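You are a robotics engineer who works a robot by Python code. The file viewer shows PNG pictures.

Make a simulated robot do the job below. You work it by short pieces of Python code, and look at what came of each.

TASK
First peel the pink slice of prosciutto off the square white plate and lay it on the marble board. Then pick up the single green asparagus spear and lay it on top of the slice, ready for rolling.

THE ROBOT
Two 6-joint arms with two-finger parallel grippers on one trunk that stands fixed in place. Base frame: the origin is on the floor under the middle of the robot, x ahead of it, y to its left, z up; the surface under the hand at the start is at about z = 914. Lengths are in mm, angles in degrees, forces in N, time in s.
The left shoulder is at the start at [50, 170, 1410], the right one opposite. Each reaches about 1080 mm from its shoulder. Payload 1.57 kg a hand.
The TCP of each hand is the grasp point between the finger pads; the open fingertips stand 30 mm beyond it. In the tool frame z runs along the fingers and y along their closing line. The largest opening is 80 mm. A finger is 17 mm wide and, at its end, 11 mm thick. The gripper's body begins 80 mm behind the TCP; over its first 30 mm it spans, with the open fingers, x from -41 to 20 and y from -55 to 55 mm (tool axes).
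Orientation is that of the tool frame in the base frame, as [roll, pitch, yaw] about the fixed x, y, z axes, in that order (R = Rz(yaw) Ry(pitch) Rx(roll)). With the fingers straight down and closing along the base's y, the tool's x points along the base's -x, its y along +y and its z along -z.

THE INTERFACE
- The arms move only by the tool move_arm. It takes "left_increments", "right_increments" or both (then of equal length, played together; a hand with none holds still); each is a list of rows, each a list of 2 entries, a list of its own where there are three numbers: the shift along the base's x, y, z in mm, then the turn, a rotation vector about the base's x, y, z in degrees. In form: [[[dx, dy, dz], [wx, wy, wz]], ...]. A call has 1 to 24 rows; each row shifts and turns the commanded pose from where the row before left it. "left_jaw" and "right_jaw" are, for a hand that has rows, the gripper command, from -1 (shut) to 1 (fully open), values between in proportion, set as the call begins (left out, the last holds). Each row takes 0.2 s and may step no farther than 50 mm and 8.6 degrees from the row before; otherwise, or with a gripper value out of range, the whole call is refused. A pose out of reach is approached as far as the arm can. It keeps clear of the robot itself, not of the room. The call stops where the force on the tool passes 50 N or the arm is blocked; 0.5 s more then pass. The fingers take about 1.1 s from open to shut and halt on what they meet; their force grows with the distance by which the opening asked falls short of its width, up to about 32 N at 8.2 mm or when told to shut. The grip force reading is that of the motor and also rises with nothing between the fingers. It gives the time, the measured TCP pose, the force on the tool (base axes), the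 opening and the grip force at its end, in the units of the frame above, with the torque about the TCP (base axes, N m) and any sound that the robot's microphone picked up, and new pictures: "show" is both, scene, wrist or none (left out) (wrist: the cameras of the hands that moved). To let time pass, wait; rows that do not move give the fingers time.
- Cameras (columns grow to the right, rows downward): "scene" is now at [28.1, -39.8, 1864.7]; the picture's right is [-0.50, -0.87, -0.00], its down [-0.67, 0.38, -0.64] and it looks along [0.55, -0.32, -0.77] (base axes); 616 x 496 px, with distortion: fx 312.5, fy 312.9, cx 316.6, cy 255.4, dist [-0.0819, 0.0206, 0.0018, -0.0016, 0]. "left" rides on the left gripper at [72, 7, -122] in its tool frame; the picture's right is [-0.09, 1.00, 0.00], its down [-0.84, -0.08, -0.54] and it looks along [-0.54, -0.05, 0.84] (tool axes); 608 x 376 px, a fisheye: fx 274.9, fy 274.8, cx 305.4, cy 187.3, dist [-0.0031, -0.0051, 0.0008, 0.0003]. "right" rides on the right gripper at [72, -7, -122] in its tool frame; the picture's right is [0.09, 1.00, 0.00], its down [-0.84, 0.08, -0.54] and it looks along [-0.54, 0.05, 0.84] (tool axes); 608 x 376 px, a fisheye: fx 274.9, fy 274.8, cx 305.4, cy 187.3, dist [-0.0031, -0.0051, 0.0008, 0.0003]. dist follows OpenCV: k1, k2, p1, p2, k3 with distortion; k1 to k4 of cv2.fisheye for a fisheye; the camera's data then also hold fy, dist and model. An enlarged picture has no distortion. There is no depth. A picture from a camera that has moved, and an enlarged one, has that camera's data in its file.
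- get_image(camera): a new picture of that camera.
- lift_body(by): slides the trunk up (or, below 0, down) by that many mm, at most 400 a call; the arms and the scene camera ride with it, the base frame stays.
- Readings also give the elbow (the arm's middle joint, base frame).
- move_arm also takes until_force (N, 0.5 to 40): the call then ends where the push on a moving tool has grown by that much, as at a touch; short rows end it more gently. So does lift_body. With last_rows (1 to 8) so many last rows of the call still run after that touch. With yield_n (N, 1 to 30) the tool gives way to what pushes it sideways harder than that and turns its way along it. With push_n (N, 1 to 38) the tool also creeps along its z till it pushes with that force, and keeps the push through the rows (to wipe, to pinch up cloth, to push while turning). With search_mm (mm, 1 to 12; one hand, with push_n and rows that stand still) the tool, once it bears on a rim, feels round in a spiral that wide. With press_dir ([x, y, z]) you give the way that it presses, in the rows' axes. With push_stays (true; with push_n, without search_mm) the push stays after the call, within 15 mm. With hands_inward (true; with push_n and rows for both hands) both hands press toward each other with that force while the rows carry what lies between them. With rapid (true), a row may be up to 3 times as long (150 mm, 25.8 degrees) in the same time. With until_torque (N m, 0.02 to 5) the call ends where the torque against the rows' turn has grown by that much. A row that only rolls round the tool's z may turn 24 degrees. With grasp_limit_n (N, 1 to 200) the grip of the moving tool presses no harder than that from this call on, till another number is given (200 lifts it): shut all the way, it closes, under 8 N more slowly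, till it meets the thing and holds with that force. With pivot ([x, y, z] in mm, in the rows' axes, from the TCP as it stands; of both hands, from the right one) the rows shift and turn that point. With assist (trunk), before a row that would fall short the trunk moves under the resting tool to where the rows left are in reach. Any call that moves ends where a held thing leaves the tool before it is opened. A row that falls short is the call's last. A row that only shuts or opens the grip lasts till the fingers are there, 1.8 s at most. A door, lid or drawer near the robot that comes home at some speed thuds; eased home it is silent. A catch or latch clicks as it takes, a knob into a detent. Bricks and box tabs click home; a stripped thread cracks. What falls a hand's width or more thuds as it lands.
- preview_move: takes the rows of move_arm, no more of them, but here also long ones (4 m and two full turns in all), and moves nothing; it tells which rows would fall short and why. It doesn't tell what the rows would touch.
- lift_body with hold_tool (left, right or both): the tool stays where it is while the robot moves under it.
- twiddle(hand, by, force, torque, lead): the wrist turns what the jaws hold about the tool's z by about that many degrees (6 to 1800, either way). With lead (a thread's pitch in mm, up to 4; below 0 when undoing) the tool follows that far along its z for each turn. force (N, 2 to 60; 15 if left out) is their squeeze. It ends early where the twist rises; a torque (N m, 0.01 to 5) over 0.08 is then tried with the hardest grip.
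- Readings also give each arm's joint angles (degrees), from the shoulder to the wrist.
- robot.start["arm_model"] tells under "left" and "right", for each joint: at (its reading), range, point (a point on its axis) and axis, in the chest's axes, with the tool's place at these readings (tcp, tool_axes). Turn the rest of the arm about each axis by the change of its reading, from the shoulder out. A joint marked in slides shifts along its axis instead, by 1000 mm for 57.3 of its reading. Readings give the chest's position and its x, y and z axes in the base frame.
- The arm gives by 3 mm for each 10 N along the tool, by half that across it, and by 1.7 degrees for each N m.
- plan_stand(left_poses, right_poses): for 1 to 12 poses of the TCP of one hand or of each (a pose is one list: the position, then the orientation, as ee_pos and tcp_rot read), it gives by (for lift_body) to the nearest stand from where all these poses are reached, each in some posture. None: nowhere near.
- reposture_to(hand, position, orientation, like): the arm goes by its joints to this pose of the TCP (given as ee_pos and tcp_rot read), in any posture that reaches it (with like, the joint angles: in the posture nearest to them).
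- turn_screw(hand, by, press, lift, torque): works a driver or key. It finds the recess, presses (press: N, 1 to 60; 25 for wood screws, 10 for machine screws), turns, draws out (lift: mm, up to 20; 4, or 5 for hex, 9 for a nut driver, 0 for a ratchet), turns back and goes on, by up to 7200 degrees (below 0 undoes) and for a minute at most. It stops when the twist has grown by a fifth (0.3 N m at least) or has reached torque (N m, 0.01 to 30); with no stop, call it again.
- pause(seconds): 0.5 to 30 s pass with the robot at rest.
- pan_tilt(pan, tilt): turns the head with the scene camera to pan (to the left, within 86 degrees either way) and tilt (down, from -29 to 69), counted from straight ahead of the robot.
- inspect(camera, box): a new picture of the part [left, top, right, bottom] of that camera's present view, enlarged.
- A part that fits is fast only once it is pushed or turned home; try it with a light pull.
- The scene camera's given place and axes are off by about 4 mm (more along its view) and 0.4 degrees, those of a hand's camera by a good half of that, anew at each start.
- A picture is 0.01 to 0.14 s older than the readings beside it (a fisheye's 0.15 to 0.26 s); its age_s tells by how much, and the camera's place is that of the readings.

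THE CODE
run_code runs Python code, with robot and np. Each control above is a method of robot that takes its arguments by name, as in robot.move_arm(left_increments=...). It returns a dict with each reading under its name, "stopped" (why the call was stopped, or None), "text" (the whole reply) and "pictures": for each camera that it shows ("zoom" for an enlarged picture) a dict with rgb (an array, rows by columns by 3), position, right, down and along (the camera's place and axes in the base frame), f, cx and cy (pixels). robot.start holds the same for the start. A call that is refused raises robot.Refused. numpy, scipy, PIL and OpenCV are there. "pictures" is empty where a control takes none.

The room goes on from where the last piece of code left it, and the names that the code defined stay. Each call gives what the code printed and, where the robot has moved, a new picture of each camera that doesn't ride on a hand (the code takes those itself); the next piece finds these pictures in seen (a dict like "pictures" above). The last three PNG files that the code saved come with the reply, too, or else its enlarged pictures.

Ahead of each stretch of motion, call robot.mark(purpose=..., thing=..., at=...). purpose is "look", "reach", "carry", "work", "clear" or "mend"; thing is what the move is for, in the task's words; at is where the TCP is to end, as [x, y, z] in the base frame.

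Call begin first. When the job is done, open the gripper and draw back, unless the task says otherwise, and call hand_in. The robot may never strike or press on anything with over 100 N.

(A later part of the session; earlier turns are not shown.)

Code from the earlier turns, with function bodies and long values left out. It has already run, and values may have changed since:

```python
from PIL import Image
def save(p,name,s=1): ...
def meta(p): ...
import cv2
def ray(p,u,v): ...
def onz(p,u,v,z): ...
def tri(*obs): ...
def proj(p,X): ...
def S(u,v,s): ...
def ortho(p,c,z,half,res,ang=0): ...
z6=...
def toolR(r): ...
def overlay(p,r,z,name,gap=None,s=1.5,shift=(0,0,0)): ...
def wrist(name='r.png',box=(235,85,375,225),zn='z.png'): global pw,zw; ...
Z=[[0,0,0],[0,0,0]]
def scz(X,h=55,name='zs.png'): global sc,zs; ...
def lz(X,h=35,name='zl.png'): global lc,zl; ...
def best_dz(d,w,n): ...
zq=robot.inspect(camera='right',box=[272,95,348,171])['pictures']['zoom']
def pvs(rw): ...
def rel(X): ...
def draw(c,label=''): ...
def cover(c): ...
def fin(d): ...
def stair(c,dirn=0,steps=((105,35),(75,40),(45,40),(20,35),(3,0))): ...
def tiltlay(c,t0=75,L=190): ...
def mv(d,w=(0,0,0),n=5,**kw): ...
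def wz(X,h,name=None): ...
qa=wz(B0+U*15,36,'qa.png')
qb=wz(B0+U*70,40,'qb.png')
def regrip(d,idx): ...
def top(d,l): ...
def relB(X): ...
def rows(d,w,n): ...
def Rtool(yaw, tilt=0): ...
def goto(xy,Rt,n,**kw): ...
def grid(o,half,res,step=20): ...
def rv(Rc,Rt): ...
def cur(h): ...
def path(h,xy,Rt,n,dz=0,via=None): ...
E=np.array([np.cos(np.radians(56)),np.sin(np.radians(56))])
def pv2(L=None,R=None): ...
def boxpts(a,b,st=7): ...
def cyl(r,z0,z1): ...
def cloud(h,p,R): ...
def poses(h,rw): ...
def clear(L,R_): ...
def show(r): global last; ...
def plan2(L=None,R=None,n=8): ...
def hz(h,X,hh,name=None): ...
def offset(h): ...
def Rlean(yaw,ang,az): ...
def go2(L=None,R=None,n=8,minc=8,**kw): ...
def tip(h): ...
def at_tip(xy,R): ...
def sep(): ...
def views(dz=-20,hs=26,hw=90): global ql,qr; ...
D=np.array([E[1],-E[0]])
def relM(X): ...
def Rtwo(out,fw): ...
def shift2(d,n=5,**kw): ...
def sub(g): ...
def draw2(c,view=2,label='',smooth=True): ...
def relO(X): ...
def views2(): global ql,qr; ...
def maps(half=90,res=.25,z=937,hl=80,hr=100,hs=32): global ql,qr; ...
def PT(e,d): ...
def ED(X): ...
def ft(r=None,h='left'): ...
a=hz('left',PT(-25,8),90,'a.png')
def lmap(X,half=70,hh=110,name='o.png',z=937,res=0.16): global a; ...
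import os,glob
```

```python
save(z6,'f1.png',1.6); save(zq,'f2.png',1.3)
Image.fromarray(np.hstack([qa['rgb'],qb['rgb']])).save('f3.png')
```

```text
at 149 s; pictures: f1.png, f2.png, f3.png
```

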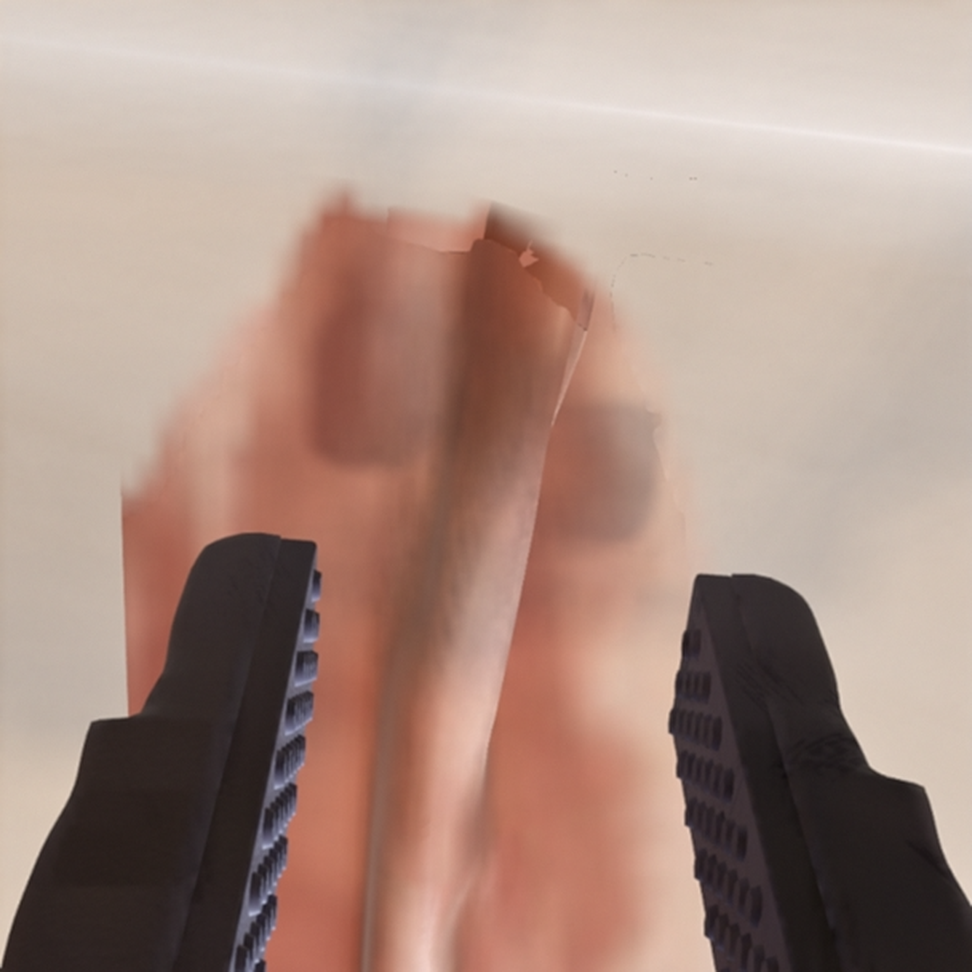

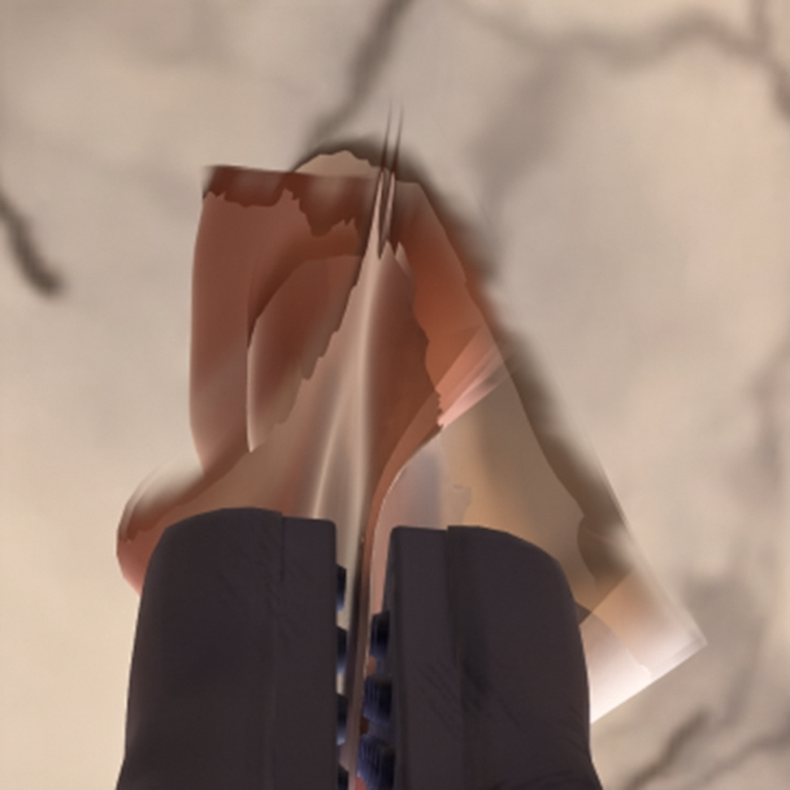

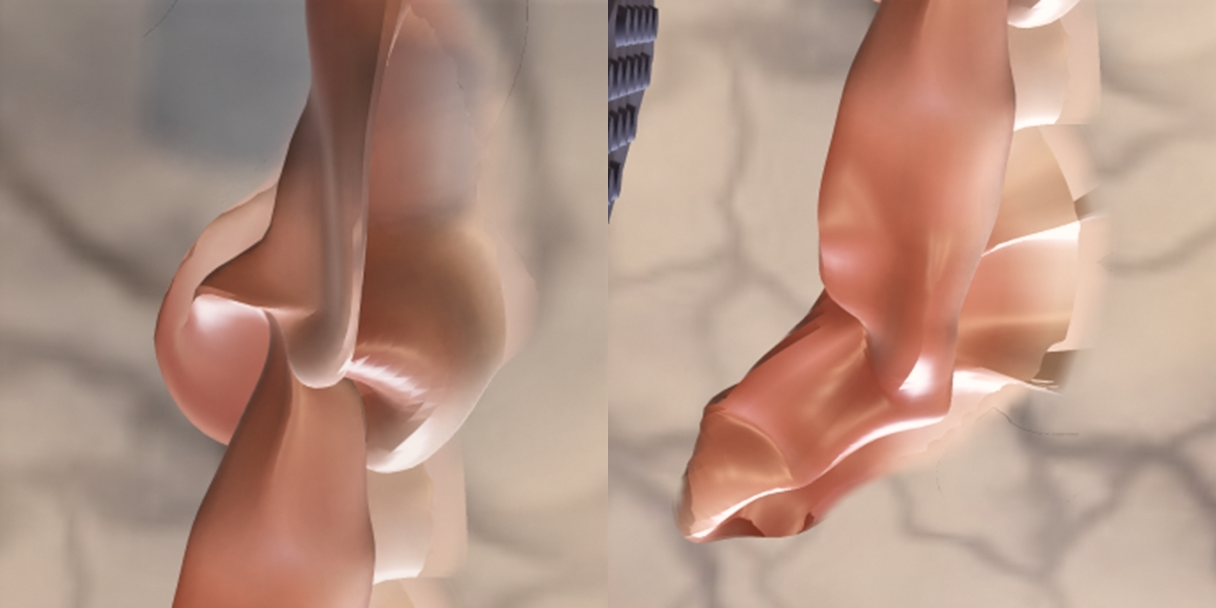

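```python
def setdown(e,dn,df,yaw=56,n=4,drop=0):
    T=PT(e,(dn+df)/2)
    robot.mark(purpose='mend',thing='pink slice of prosciutto',at=[float(T[0]),float(T[1]),965.5])
    go2(L=(T[:2],Rtool(yaw)),n=n,left_jaw=(df-dn)/40-1)
    z=cur('left')[0][2]
    r=robot.lift_body(by=float(962-z),until_force=8); show(r); ft()
def openby(g):
    show(robot.move_arm(left_increments=[Z]*2,left_jaw=g/40-1)); ft()
setdown(-18,-10,14.5)
a0=hz('left',PT(-15,2),50,'a0.png')
openby(40)
a1=hz('left',PT(-15,2),70,'a1.png'); b=hz('right',PT(-25,8),65,'b.png')
```

```text
ok clear [43, 53, 63, 66]
t 150.5 None
  left [[638.1, -367.3, 979.9], [-179.8, 0.2, 56.0], [-0.8, -0.7, 0.0], 45.6, 0.3, [-42.3, 0.0, 11.3, 11.4, 0.1, -90.2, -81.8]]
  right [[594.4, -479.2, 992.0], [160.0, -0.1, 146.0], [0.2, 0.0, -0.3], 19.7, 0.0, [36.3, 0.0, 6.4, 6.4, 19.9, -90.8, -2.2]]
t 152.3 the force on the tool changed by as much as was asked; the commanded pose is now the measured one
  left [[637.8, -365.9, 965.3], [-179.9, 0.0, 56.1], [1.6, 0.5, 10.7], 24.2, 1.4, [-42.3, 0.0, 11.2, 11.4, 0.2, -90.0, -81.7]]
  right [[594.6, -477.2, 978.3], [160.0, 0.0, 146.0], [-0.2, -1.2, -0.2], 19.7, 0.1, [36.3, 0.0, 6.4, 6.4, 19.9, -90.8, -2.2]]
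   left tip (-17.2, 2.9, 935.3) F(e,d,z) 1.3 1.0 10.7 T(e,d,z) -0.094 -0.033 0.0 gap 24.2 1.4
t 153.7 None
  left [[637.5, -365.1, 965.4], [-179.9, 0.0, 56.1], [0.7, 0.4, 9.3], 39.9, 0.0, [-42.3, 0.0, 11.2, 11.4, 0.2, -89.9, -81.7]]
  right [[594.7, -477.3, 978.3], [160.0, 0.0, 146.0], [0.2, 0.1, -0.3], 19.7, 0.0, [36.3, 0.0, 6.4, 6.4, 19.9, -90.8, -2.2]]
   left tip (-16.7, 2.2, 935.4) F(e,d,z) 0.7 0.4 9.3 T(e,d,z) -0.022 -0.033 0.01 gap 39.9 0.0
at 154 s; pictures: scene, a0.png, a1.png, b.png
```

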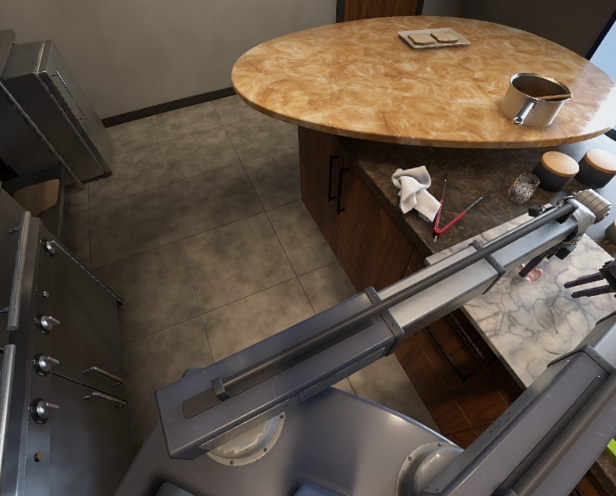

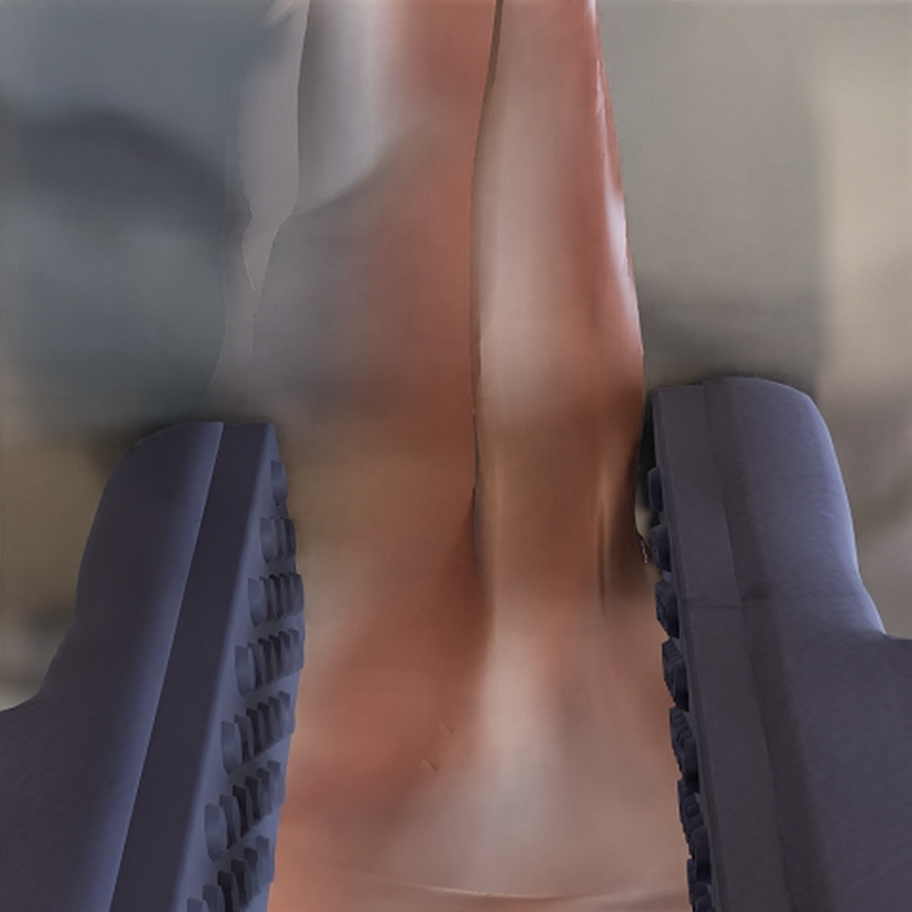

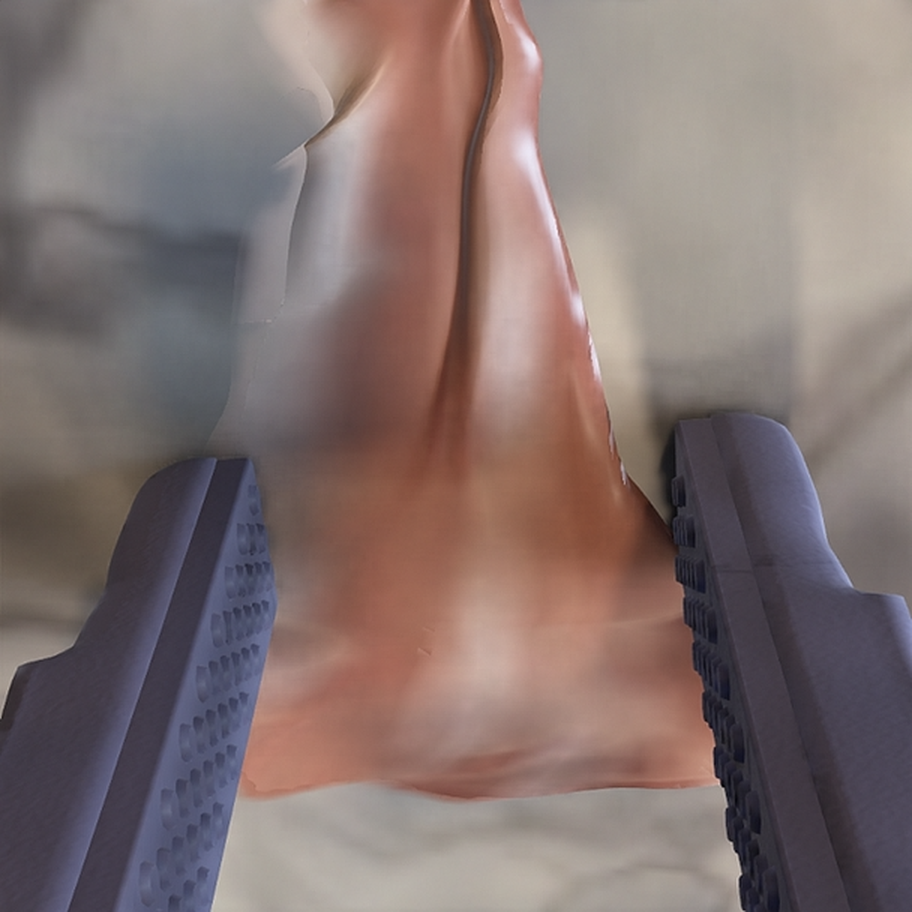

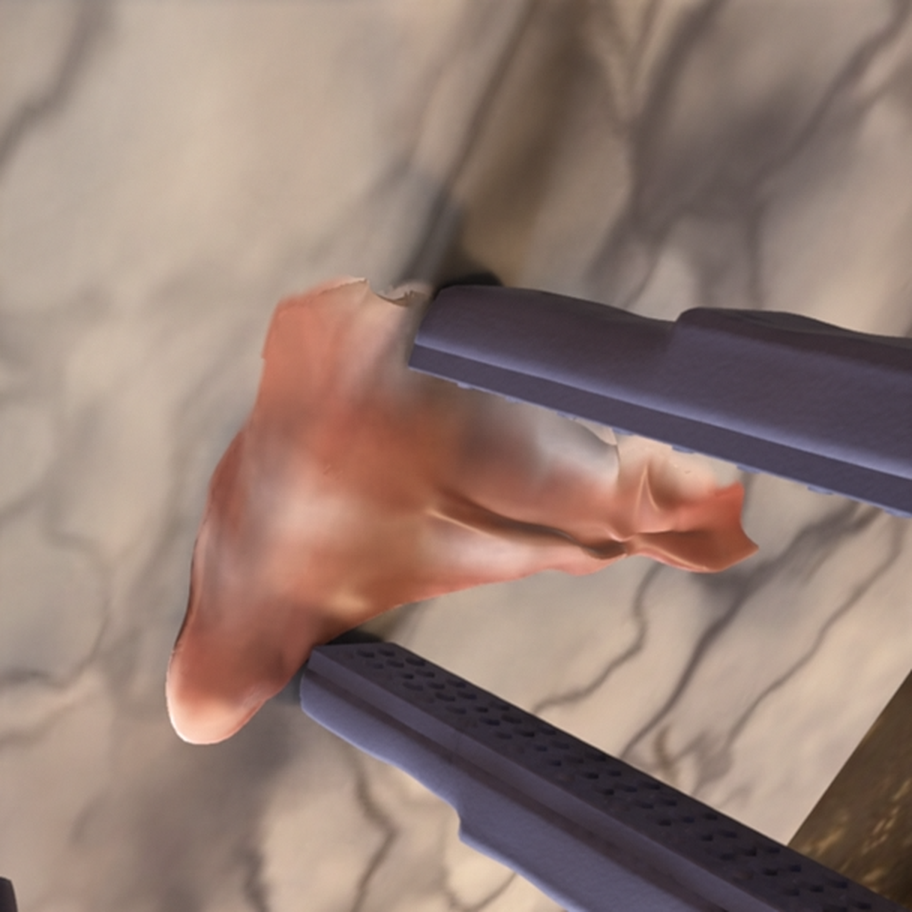

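```python
openby(60)
a1=hz('left',PT(-10,2),90,'a1.png'); b=hz('right',PT(-25,8),65,'b.png')
```

```text
t 155.0 None
  left [[637.0, -365.0, 965.4], [-179.9, 0.1, 56.1], [-0.3, 0.4, 8.5], 59.3, 0.2, [-42.3, 0.0, 11.2, 11.4, 0.2, -89.9, -81.7]]
  right [[594.7, -477.3, 978.3], [160.0, 0.0, 146.0], [-0.7, -0.7, -0.1], 19.7, 0.1, [36.3, 0.0, 6.4, 6.4, 19.9, -90.8, -2.2]]
   left tip (-17.0, 1.7, 935.4) F(e,d,z) 0.2 -0.5 8.5 T(e,d,z) -0.05 -0.039 0.02 gap 59.3 0.2
at 155 s; pictures: scene, a1.png, b.png
```

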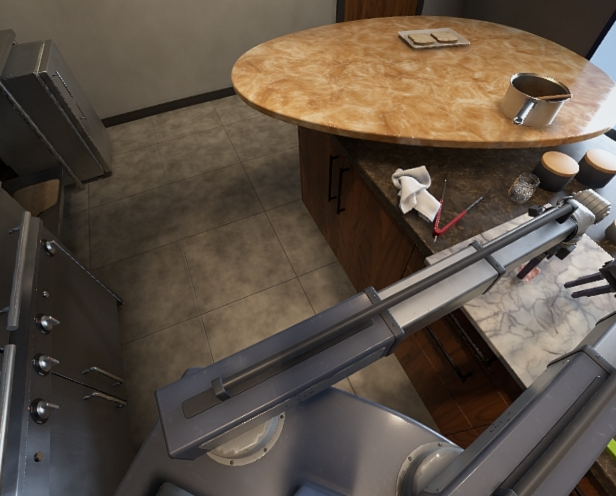

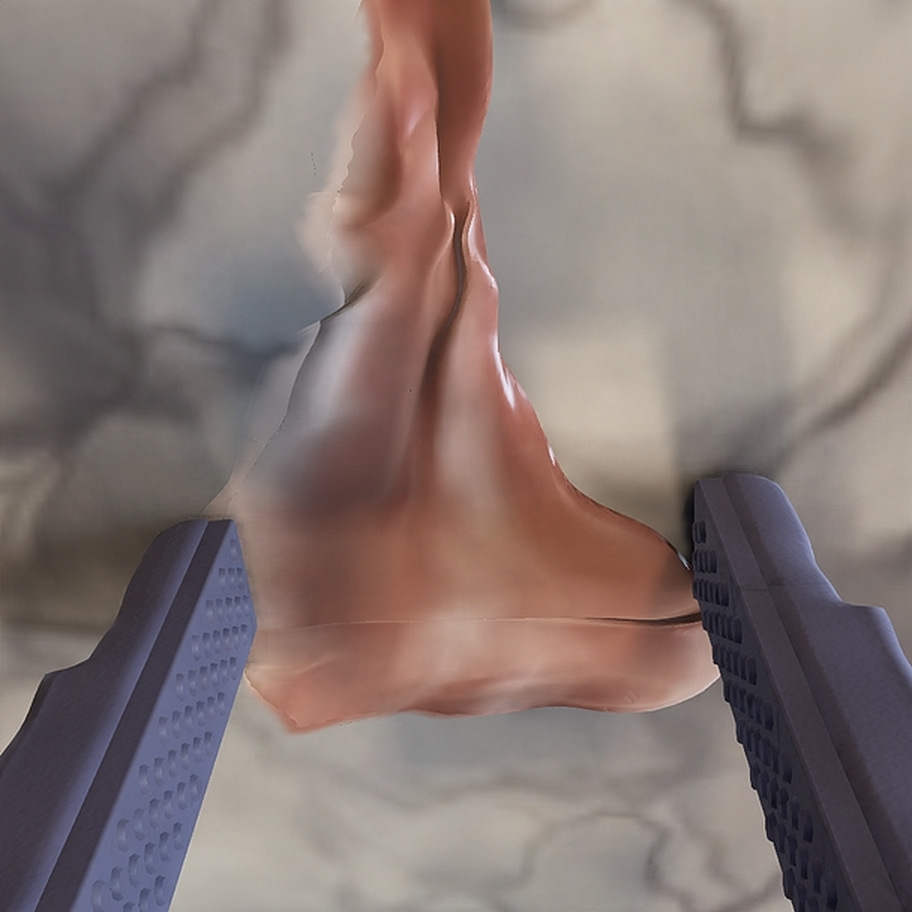

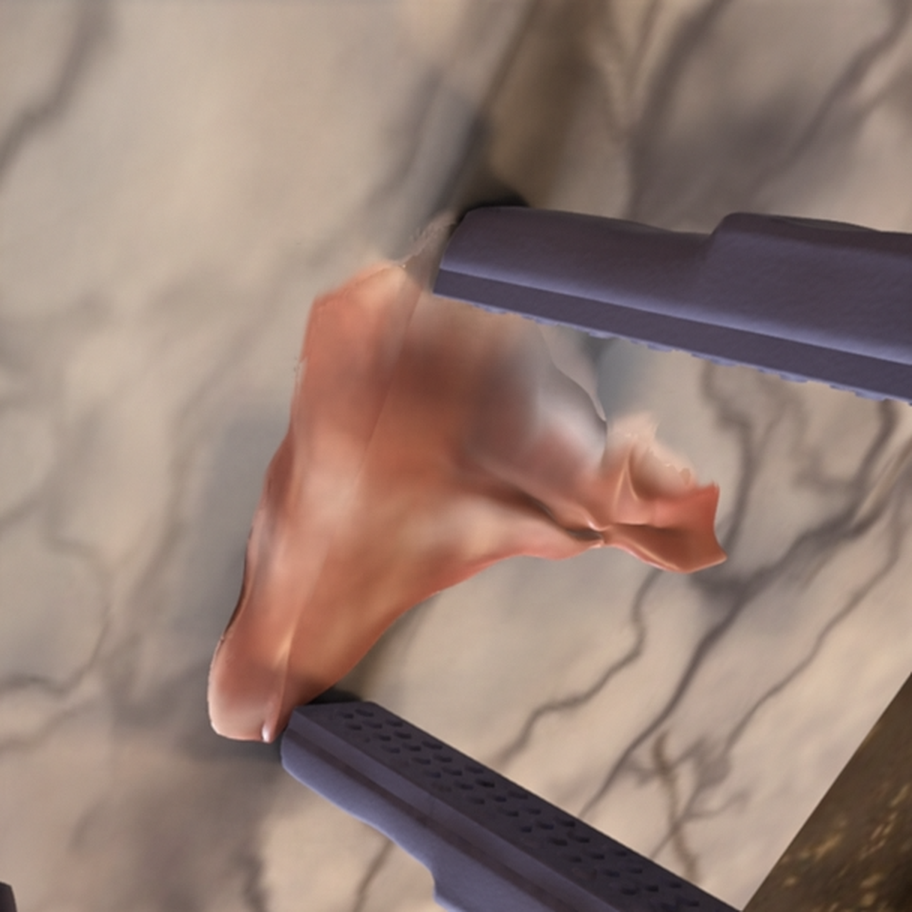

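```python
show(robot.lift_body(by=13)); ft()
lmap(PT(5,3),75,130)
b=hz('right',PT(-25,3),65,'b.png')
a2=hz('left',PT(-30,3),70,'a2.png')
```

```text
t 155.7 None
  left [[637.4, -364.9, 979.4], [-179.9, 0.0, 56.1], [-0.3, 0.1, 0.1], 59.8, 0.1, [-42.3, 0.0, 11.2, 11.4, 0.1, -90.0, -81.8]]
  right [[594.6, -477.7, 991.9], [160.0, -0.1, 146.0], [0.5, 0.5, -0.5], 19.7, 0.2, [36.3, 0.0, 6.4, 6.4, 19.9, -90.8, -2.2]]
   left tip (-16.6, 2.0, 949.4) F(e,d,z) -0.1 -0.3 0.1 T(e,d,z) 0.006 0.008 0.0 gap 59.8 0.1
at 156 s; pictures: scene, o.png, b.png, a2.png
```

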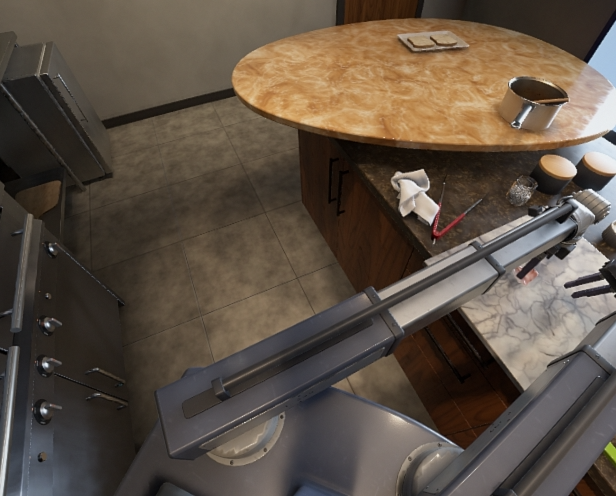

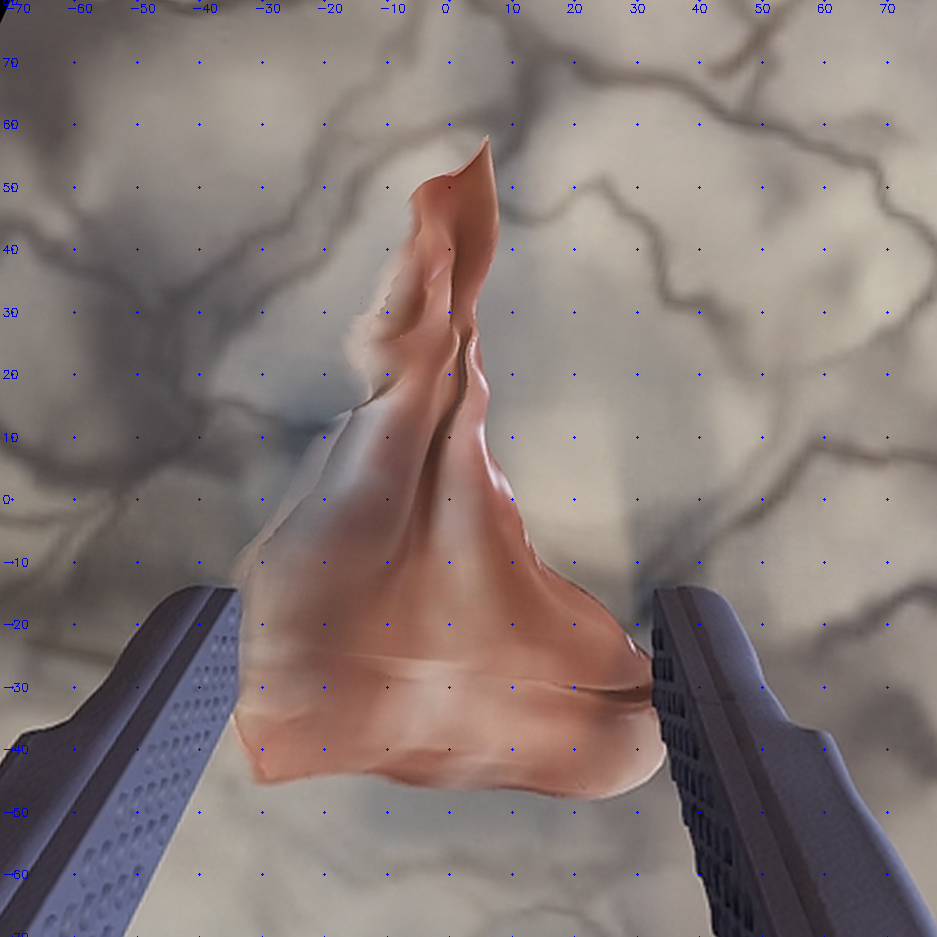

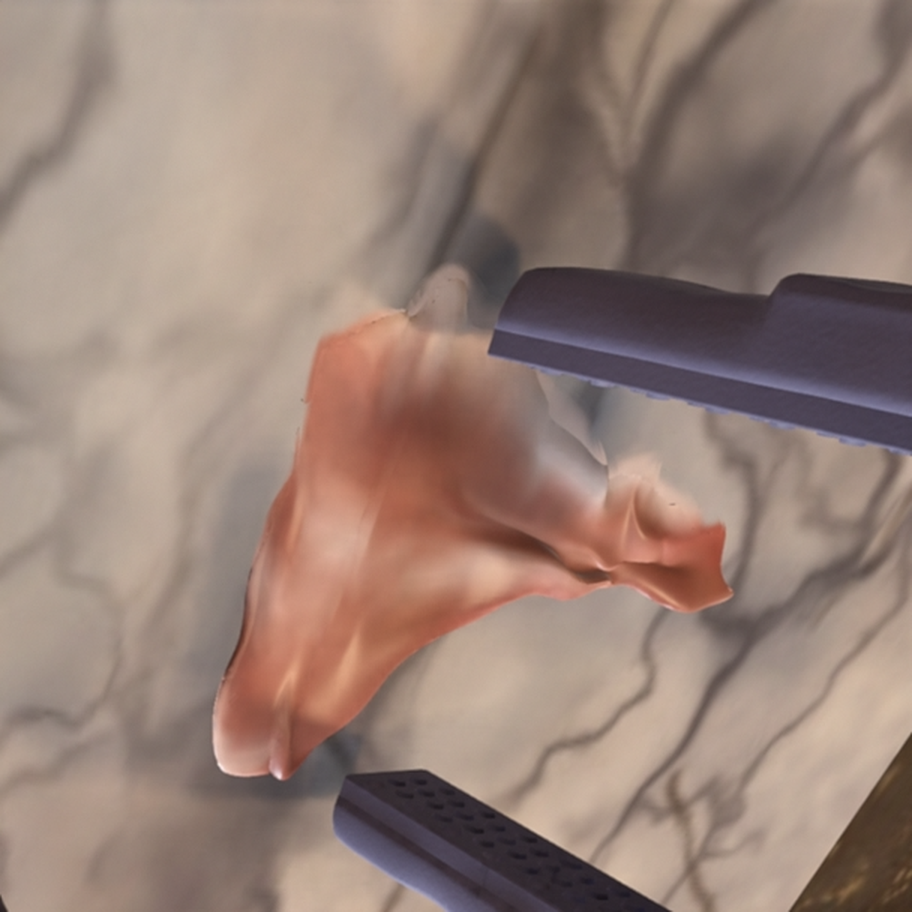

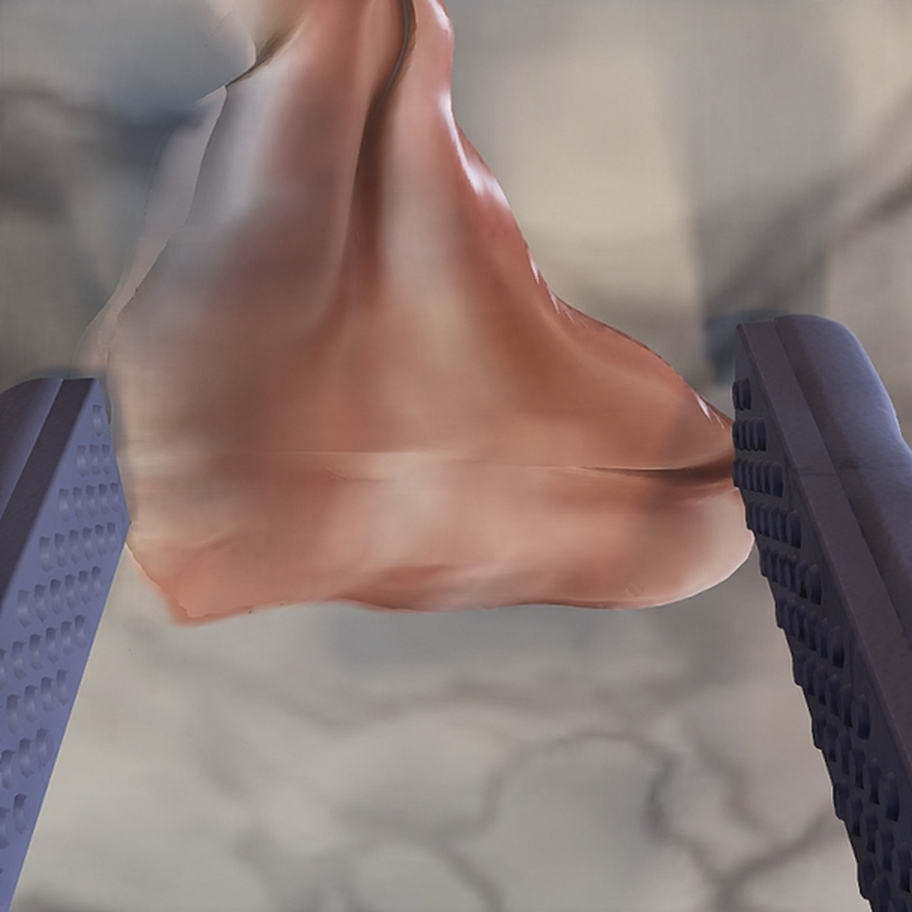

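```python
setdown(-42,-24,28)
a0=hz('left',PT(-25,2),80,'a0.png'); b=hz('right',PT(-25,3),65,'b.png')
```

```text
ok clear [63, 53, 44, 40]
t 156.9 None
  left [[624.6, -385.2, 977.5], [179.8, 0.3, 56.0], [-0.3, 0.1, -0.1], 53.9, 0.0, [-44.0, 0.0, 11.3, 11.5, 0.3, -89.6, -80.0]]
  right [[595.2, -478.4, 990.3], [160.0, -0.1, 146.0], [-0.5, -0.3, 0.1], 19.7, 0.0, [36.3, 0.0, 6.4, 6.4, 19.9, -90.8, -2.2]]
t 158.5 the force on the tool changed by as much as was asked; the commanded pose is now the measured one
  left [[623.0, -385.9, 966.9], [179.8, 0.1, 56.0], [2.6, -0.9, 13.3], 51.0, 0.2, [-44.0, 0.0, 11.3, 11.5, 0.2, -89.8, -80.0]]
  right [[594.4, -477.7, 979.4], [160.0, 0.0, 146.0], [0.3, 0.8, -0.7], 19.7, 0.1, [36.4, 0.0, 6.4, 6.4, 20.0, -90.8, -2.2]]
   left tip (-42.1, 1.9, 936.9) F(e,d,z) 0.7 2.7 13.3 T(e,d,z) 0.083 0.052 0.03 gap 51.0 0.2
at 159 s; pictures: scene, a0.png, b.png
```

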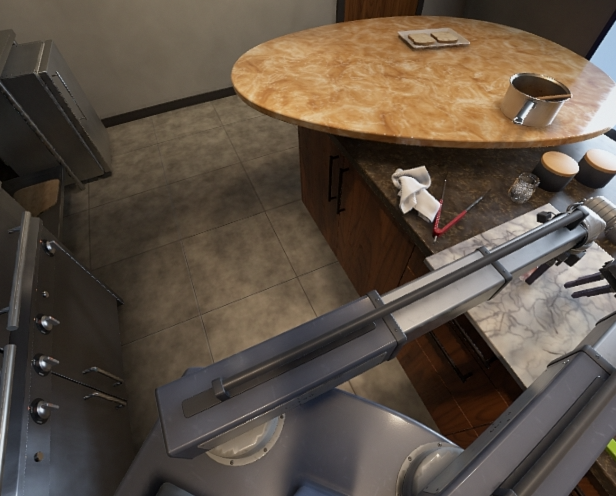

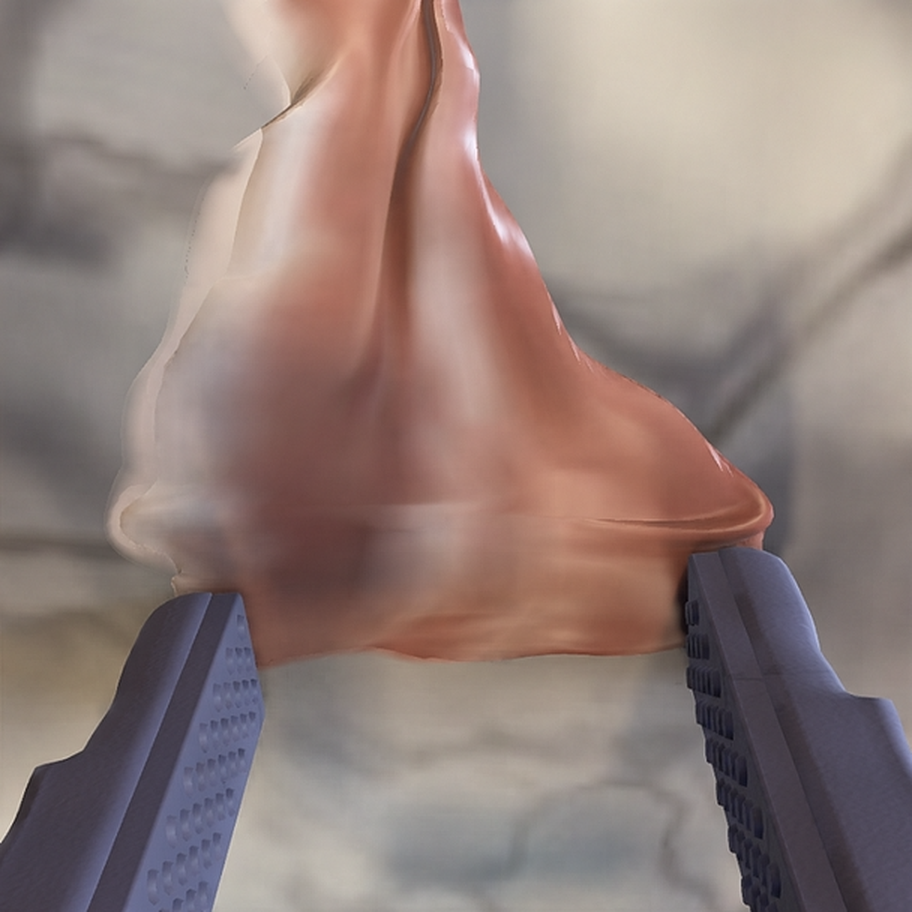

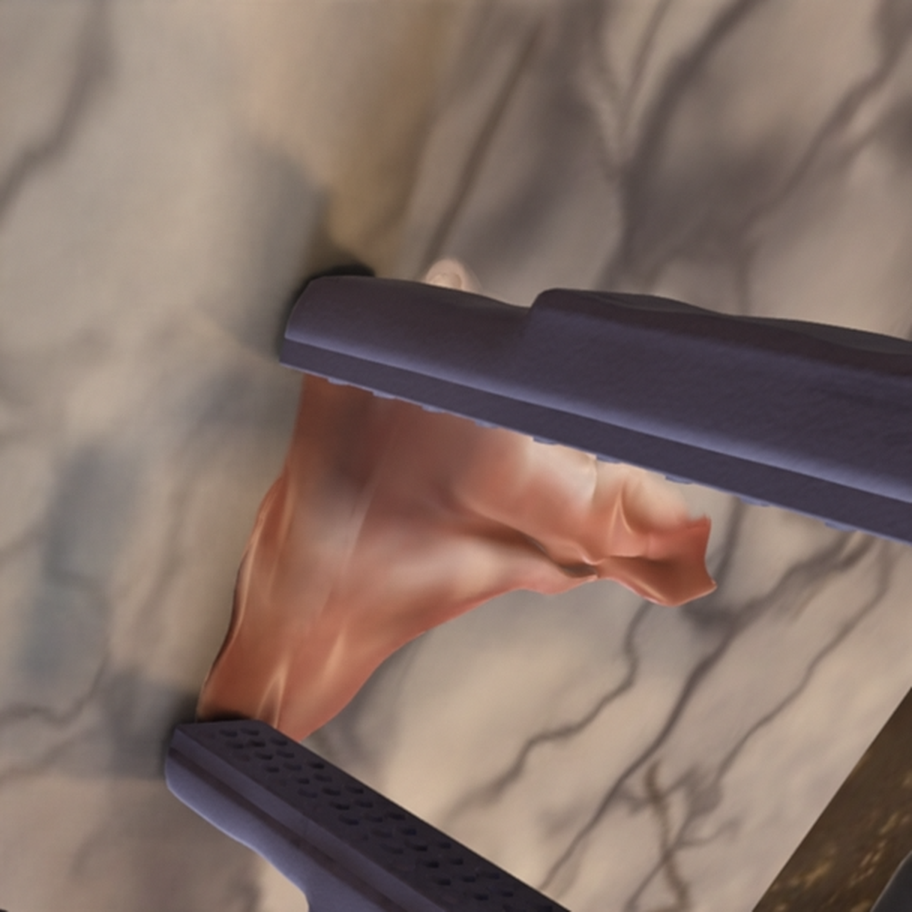

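```python
pL,RL=cur('left'); pR,RR=cur('right')
T=pL[:2]-60*E
robot.mark(purpose='mend',thing='pink slice of prosciutto',at=[float(T[0]),float(T[1]),966])
print(offset('left'),offset('right'))
go2(L=(T,Rtool(56)),R=(pR[:2]-62*E+25*D,Rtool(146,-20)),n=8); ft()
lmap(PT(-35,3),90,150,res=0.2); b=hz('right',PT(-75,3),80,'b.png')
```

```text
(-0.26, [2.71875, -3.234375]) (-0.26, [2.8125, -3.328125])
ok clear [41, 41, 41, 42, 42, 42, 42, 42]
t 160.6 None
  left [[590.7, -435.9, 965.8], [179.8, 0.0, 56.0], [1.3, 1.4, 10.8], 50.9, 0.0, [-48.2, 0.0, 11.7, 11.8, 0.0, -89.9, -75.8]]
  right [[578.9, -544.0, 978.0], [160.0, 0.0, 146.0], [-0.1, -0.2, 0.0], 19.7, 0.2, [41.7, 0.0, 7.3, 7.3, 19.8, -92.7, -7.3]]
   left tip (-101.6, 3.1, 935.8) F(e,d,z) 1.9 0.3 10.8 T(e,d,z) 0.05 0.075 0.0 gap 50.9 0.0
at 161 s; pictures: scene, o.png, b.png
```

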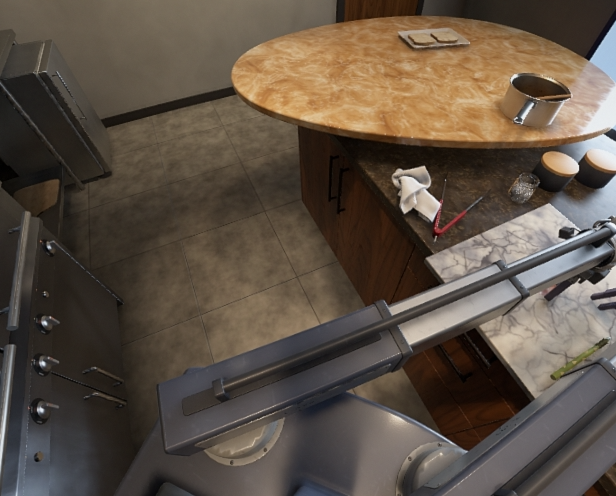

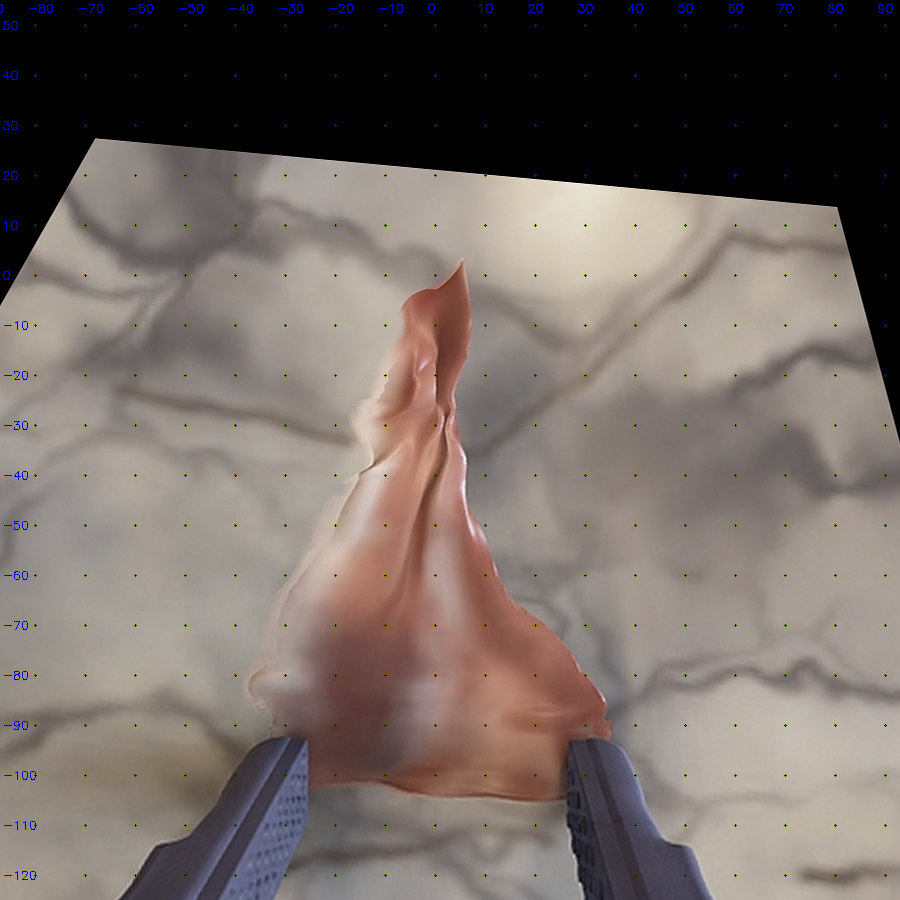

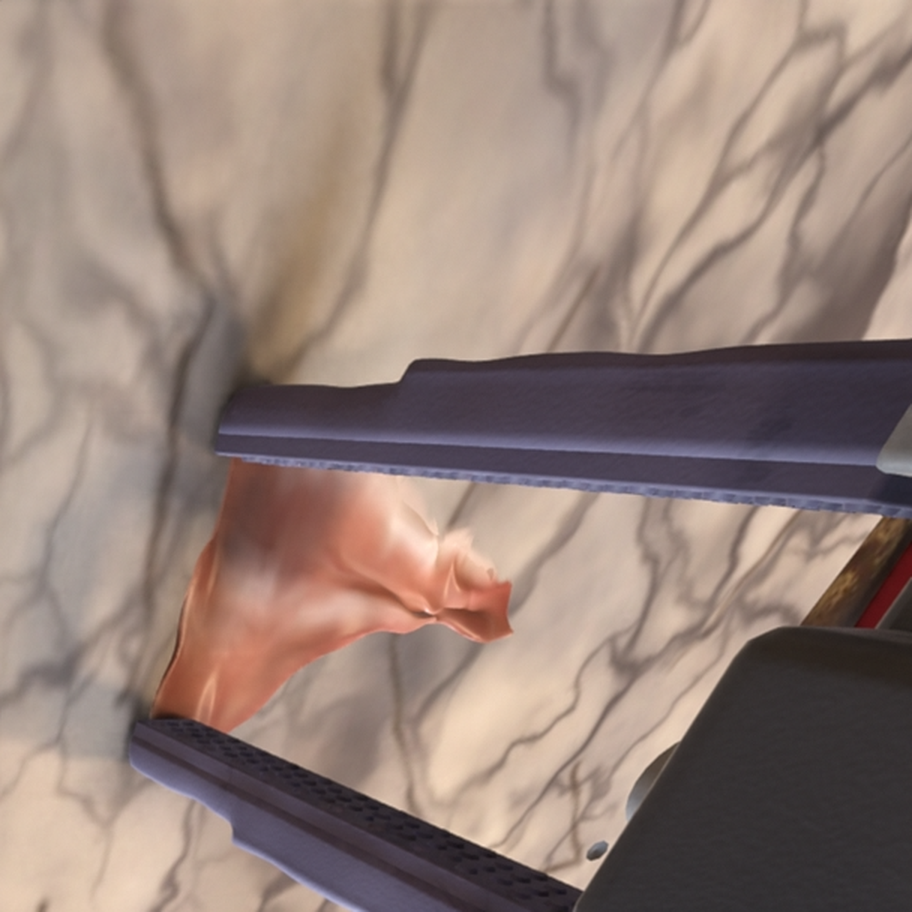

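```python
TL=PT(-6,0.5); TR=PT(-102,2.5)
robot.mark(purpose='mend',thing='pink slice of prosciutto',at=[float(TL[0]),float(TL[1]),966])
show(robot.lift_body(by=15))
RLt=Rlean(56,1.5,56); RRt=Rlean(236,1.5,236)
go2(L=at_tip(TL,RLt),R=at_tip(TR,RRt),n=14,left_jaw=12.5/40-1,right_jaw=52/40-1)
ft(); ft(h='right')
lmap(PT(-30,0),50,80,res=0.11); a1=hz('left',PT(-15,0),40,'a1.png'); b=hz('right',PT(-75,3),90,'b.png')
```

```text
t 161.5 None
  left [[589.6, -436.7, 979.9], [179.9, 0.1, 56.0], [0.1, -0.5, -0.2], 50.9, 0.0, [-48.3, 0.0, 11.7, 11.9, 0.1, -89.9, -75.7]]
  right [[581.0, -544.4, 993.6], [159.9, -0.1, 146.1], [-0.5, -0.3, 0.1], 19.7, 0.0, [41.7, 0.0, 7.3, 7.3, 19.8, -92.6, -7.3]]
ok clear [43, 42, 40, 34, 27, 18, 15, 13, 12, 12, 14, 17, 16, 15]
t 165.1 None
  left [[643.8, -354.3, 980.8], [-180.0, 1.3, 56.0], [-1.1, 0.1, 0.1], 11.8, 0.1, [-41.1, 0.0, 11.1, 11.3, 1.3, -89.8, -82.9]]
  right [[587.6, -436.6, 980.8], [-179.7, 1.8, -123.9], [-0.2, -0.4, -0.2], 51.3, 0.1, [26.9, 0.0, 5.7, 5.7, 1.6, -89.4, -82.9]]
   left tip (-4.9, 1.4, 950.8) F(e,d,z) -0.5 -1.0 0.1 T(e,d,z) -0.008 0.006 -0.01 gap 11.8 0.1
   right tip (-102.9, 1.0, 950.8) F(e,d,z) -0.4 0.1 -0.2 T(e,d,z) 0.0 0.036 0.0 gap 51.3 0.1
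at 165 s; pictures: scene, o.png, a1.png, b.png
```

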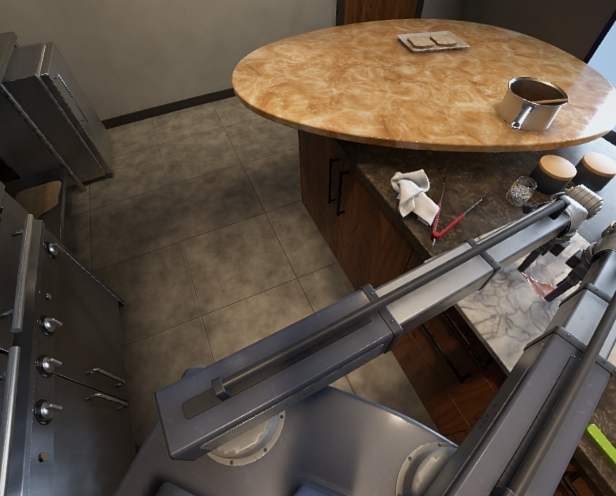

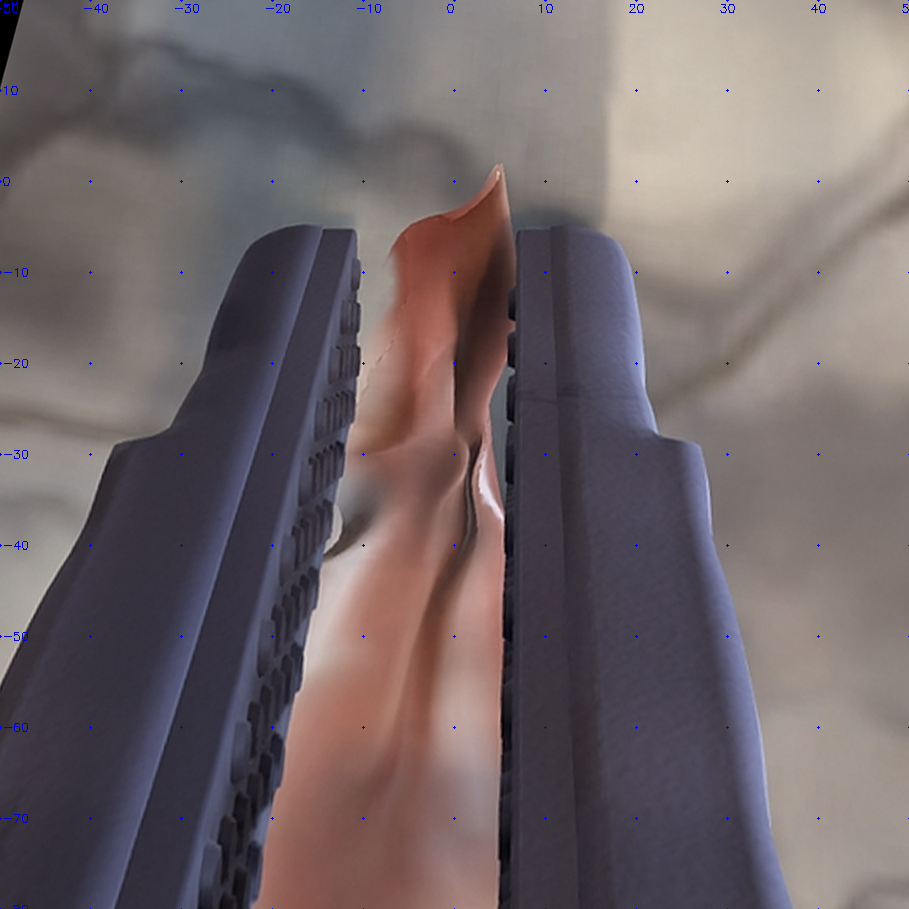

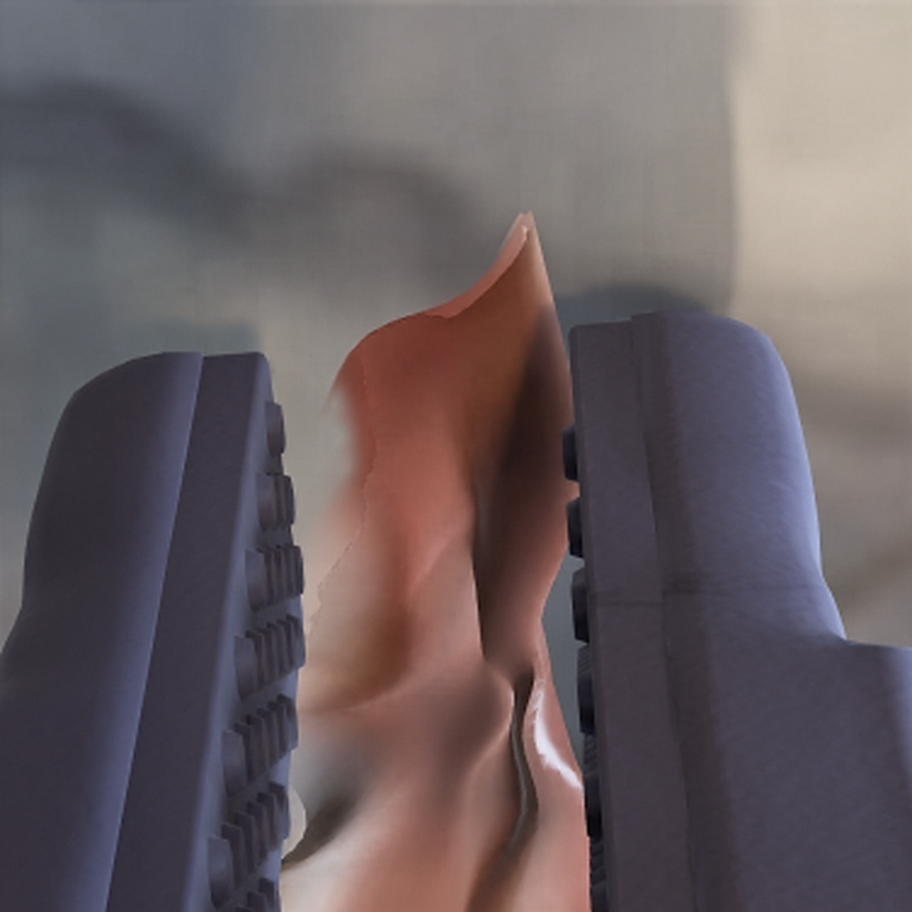

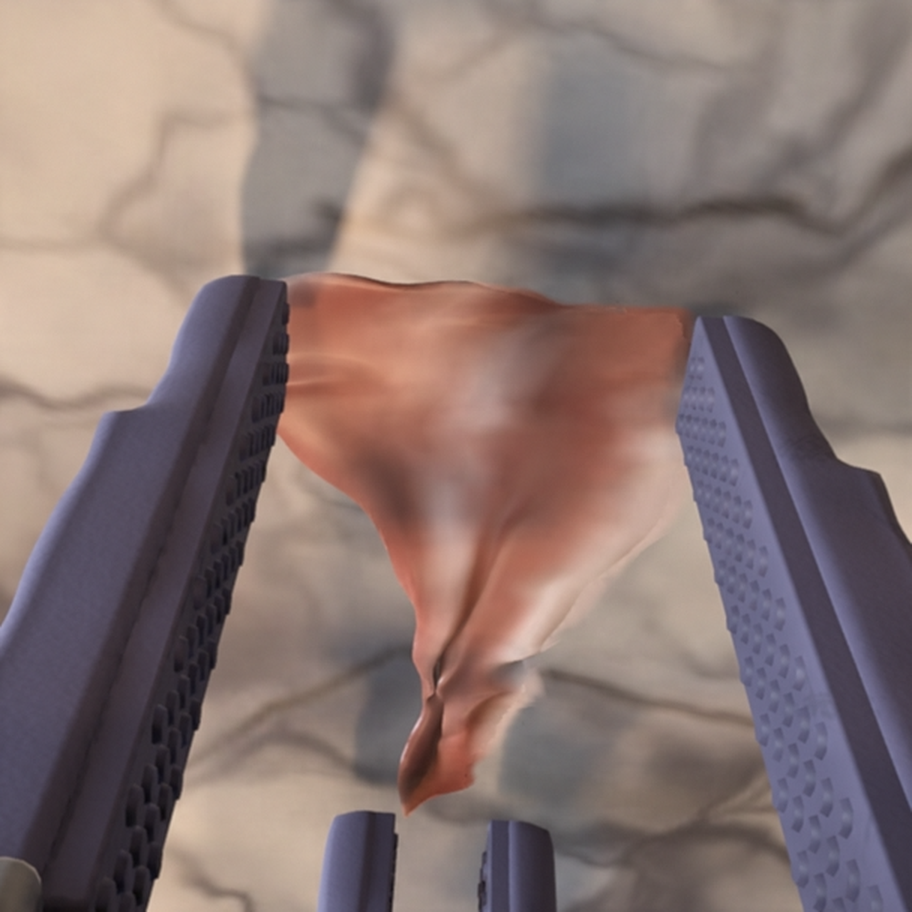

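```python
show(robot.move_arm(left_increments=[[[float(0.8*E[0]),float(0.8*E[1]),0],[0,0,0]]],left_jaw=5.5/40-1))
show(robot.lift_body(by=-19,until_force=8)); ft(); ft(h='right')
a1=hz('left',PT(-15,0),40,'a1.png'); b=hz('right',PT(-75,3),90,'b.png')
```

```text
t 165.7 None
  left [[643.9, -354.5, 980.8], [-179.9, 1.2, 56.1], [0.4, 0.2, 0.2], 8.0, 0.0, [-41.1, 0.0, 11.1, 11.3, 1.3, -89.9, -82.9]]
  right [[587.5, -436.7, 980.8], [-179.7, 1.8, -123.9], [-0.1, 0.3, 0.0], 51.3, 0.0, [26.9, 0.0, 5.7, 5.7, 1.6, -89.4, -82.8]]
t 167.5 the force on the tool changed by as much as was asked; the commanded pose is now the measured one
  left [[642.2, -354.8, 965.3], [179.8, 1.4, 56.0], [0.0, -0.1, 1.2], 5.6, 0.1, [-41.0, 0.0, 11.1, 11.2, 1.4, -89.6, -83.0]]
  right [[588.4, -437.5, 965.3], [-179.8, 1.8, -124.1], [2.0, -0.9, 10.7], 51.7, 0.1, [26.9, 0.0, 5.7, 5.7, 1.7, -89.5, -82.9]]
   left tip (-6.3, 0.5, 935.3) F(e,d,z) -0.1 0.1 1.2 T(e,d,z) 0.003 -0.014 0.0 gap 5.6 0.1
   right tip (-103.2, 2.1, 935.3) F(e,d,z) 0.4 2.2 10.7 T(e,d,z) 0.067 0.027 0.0 gap 51.7 0.1
at 168 s; pictures: scene, a1.png, b.png
```

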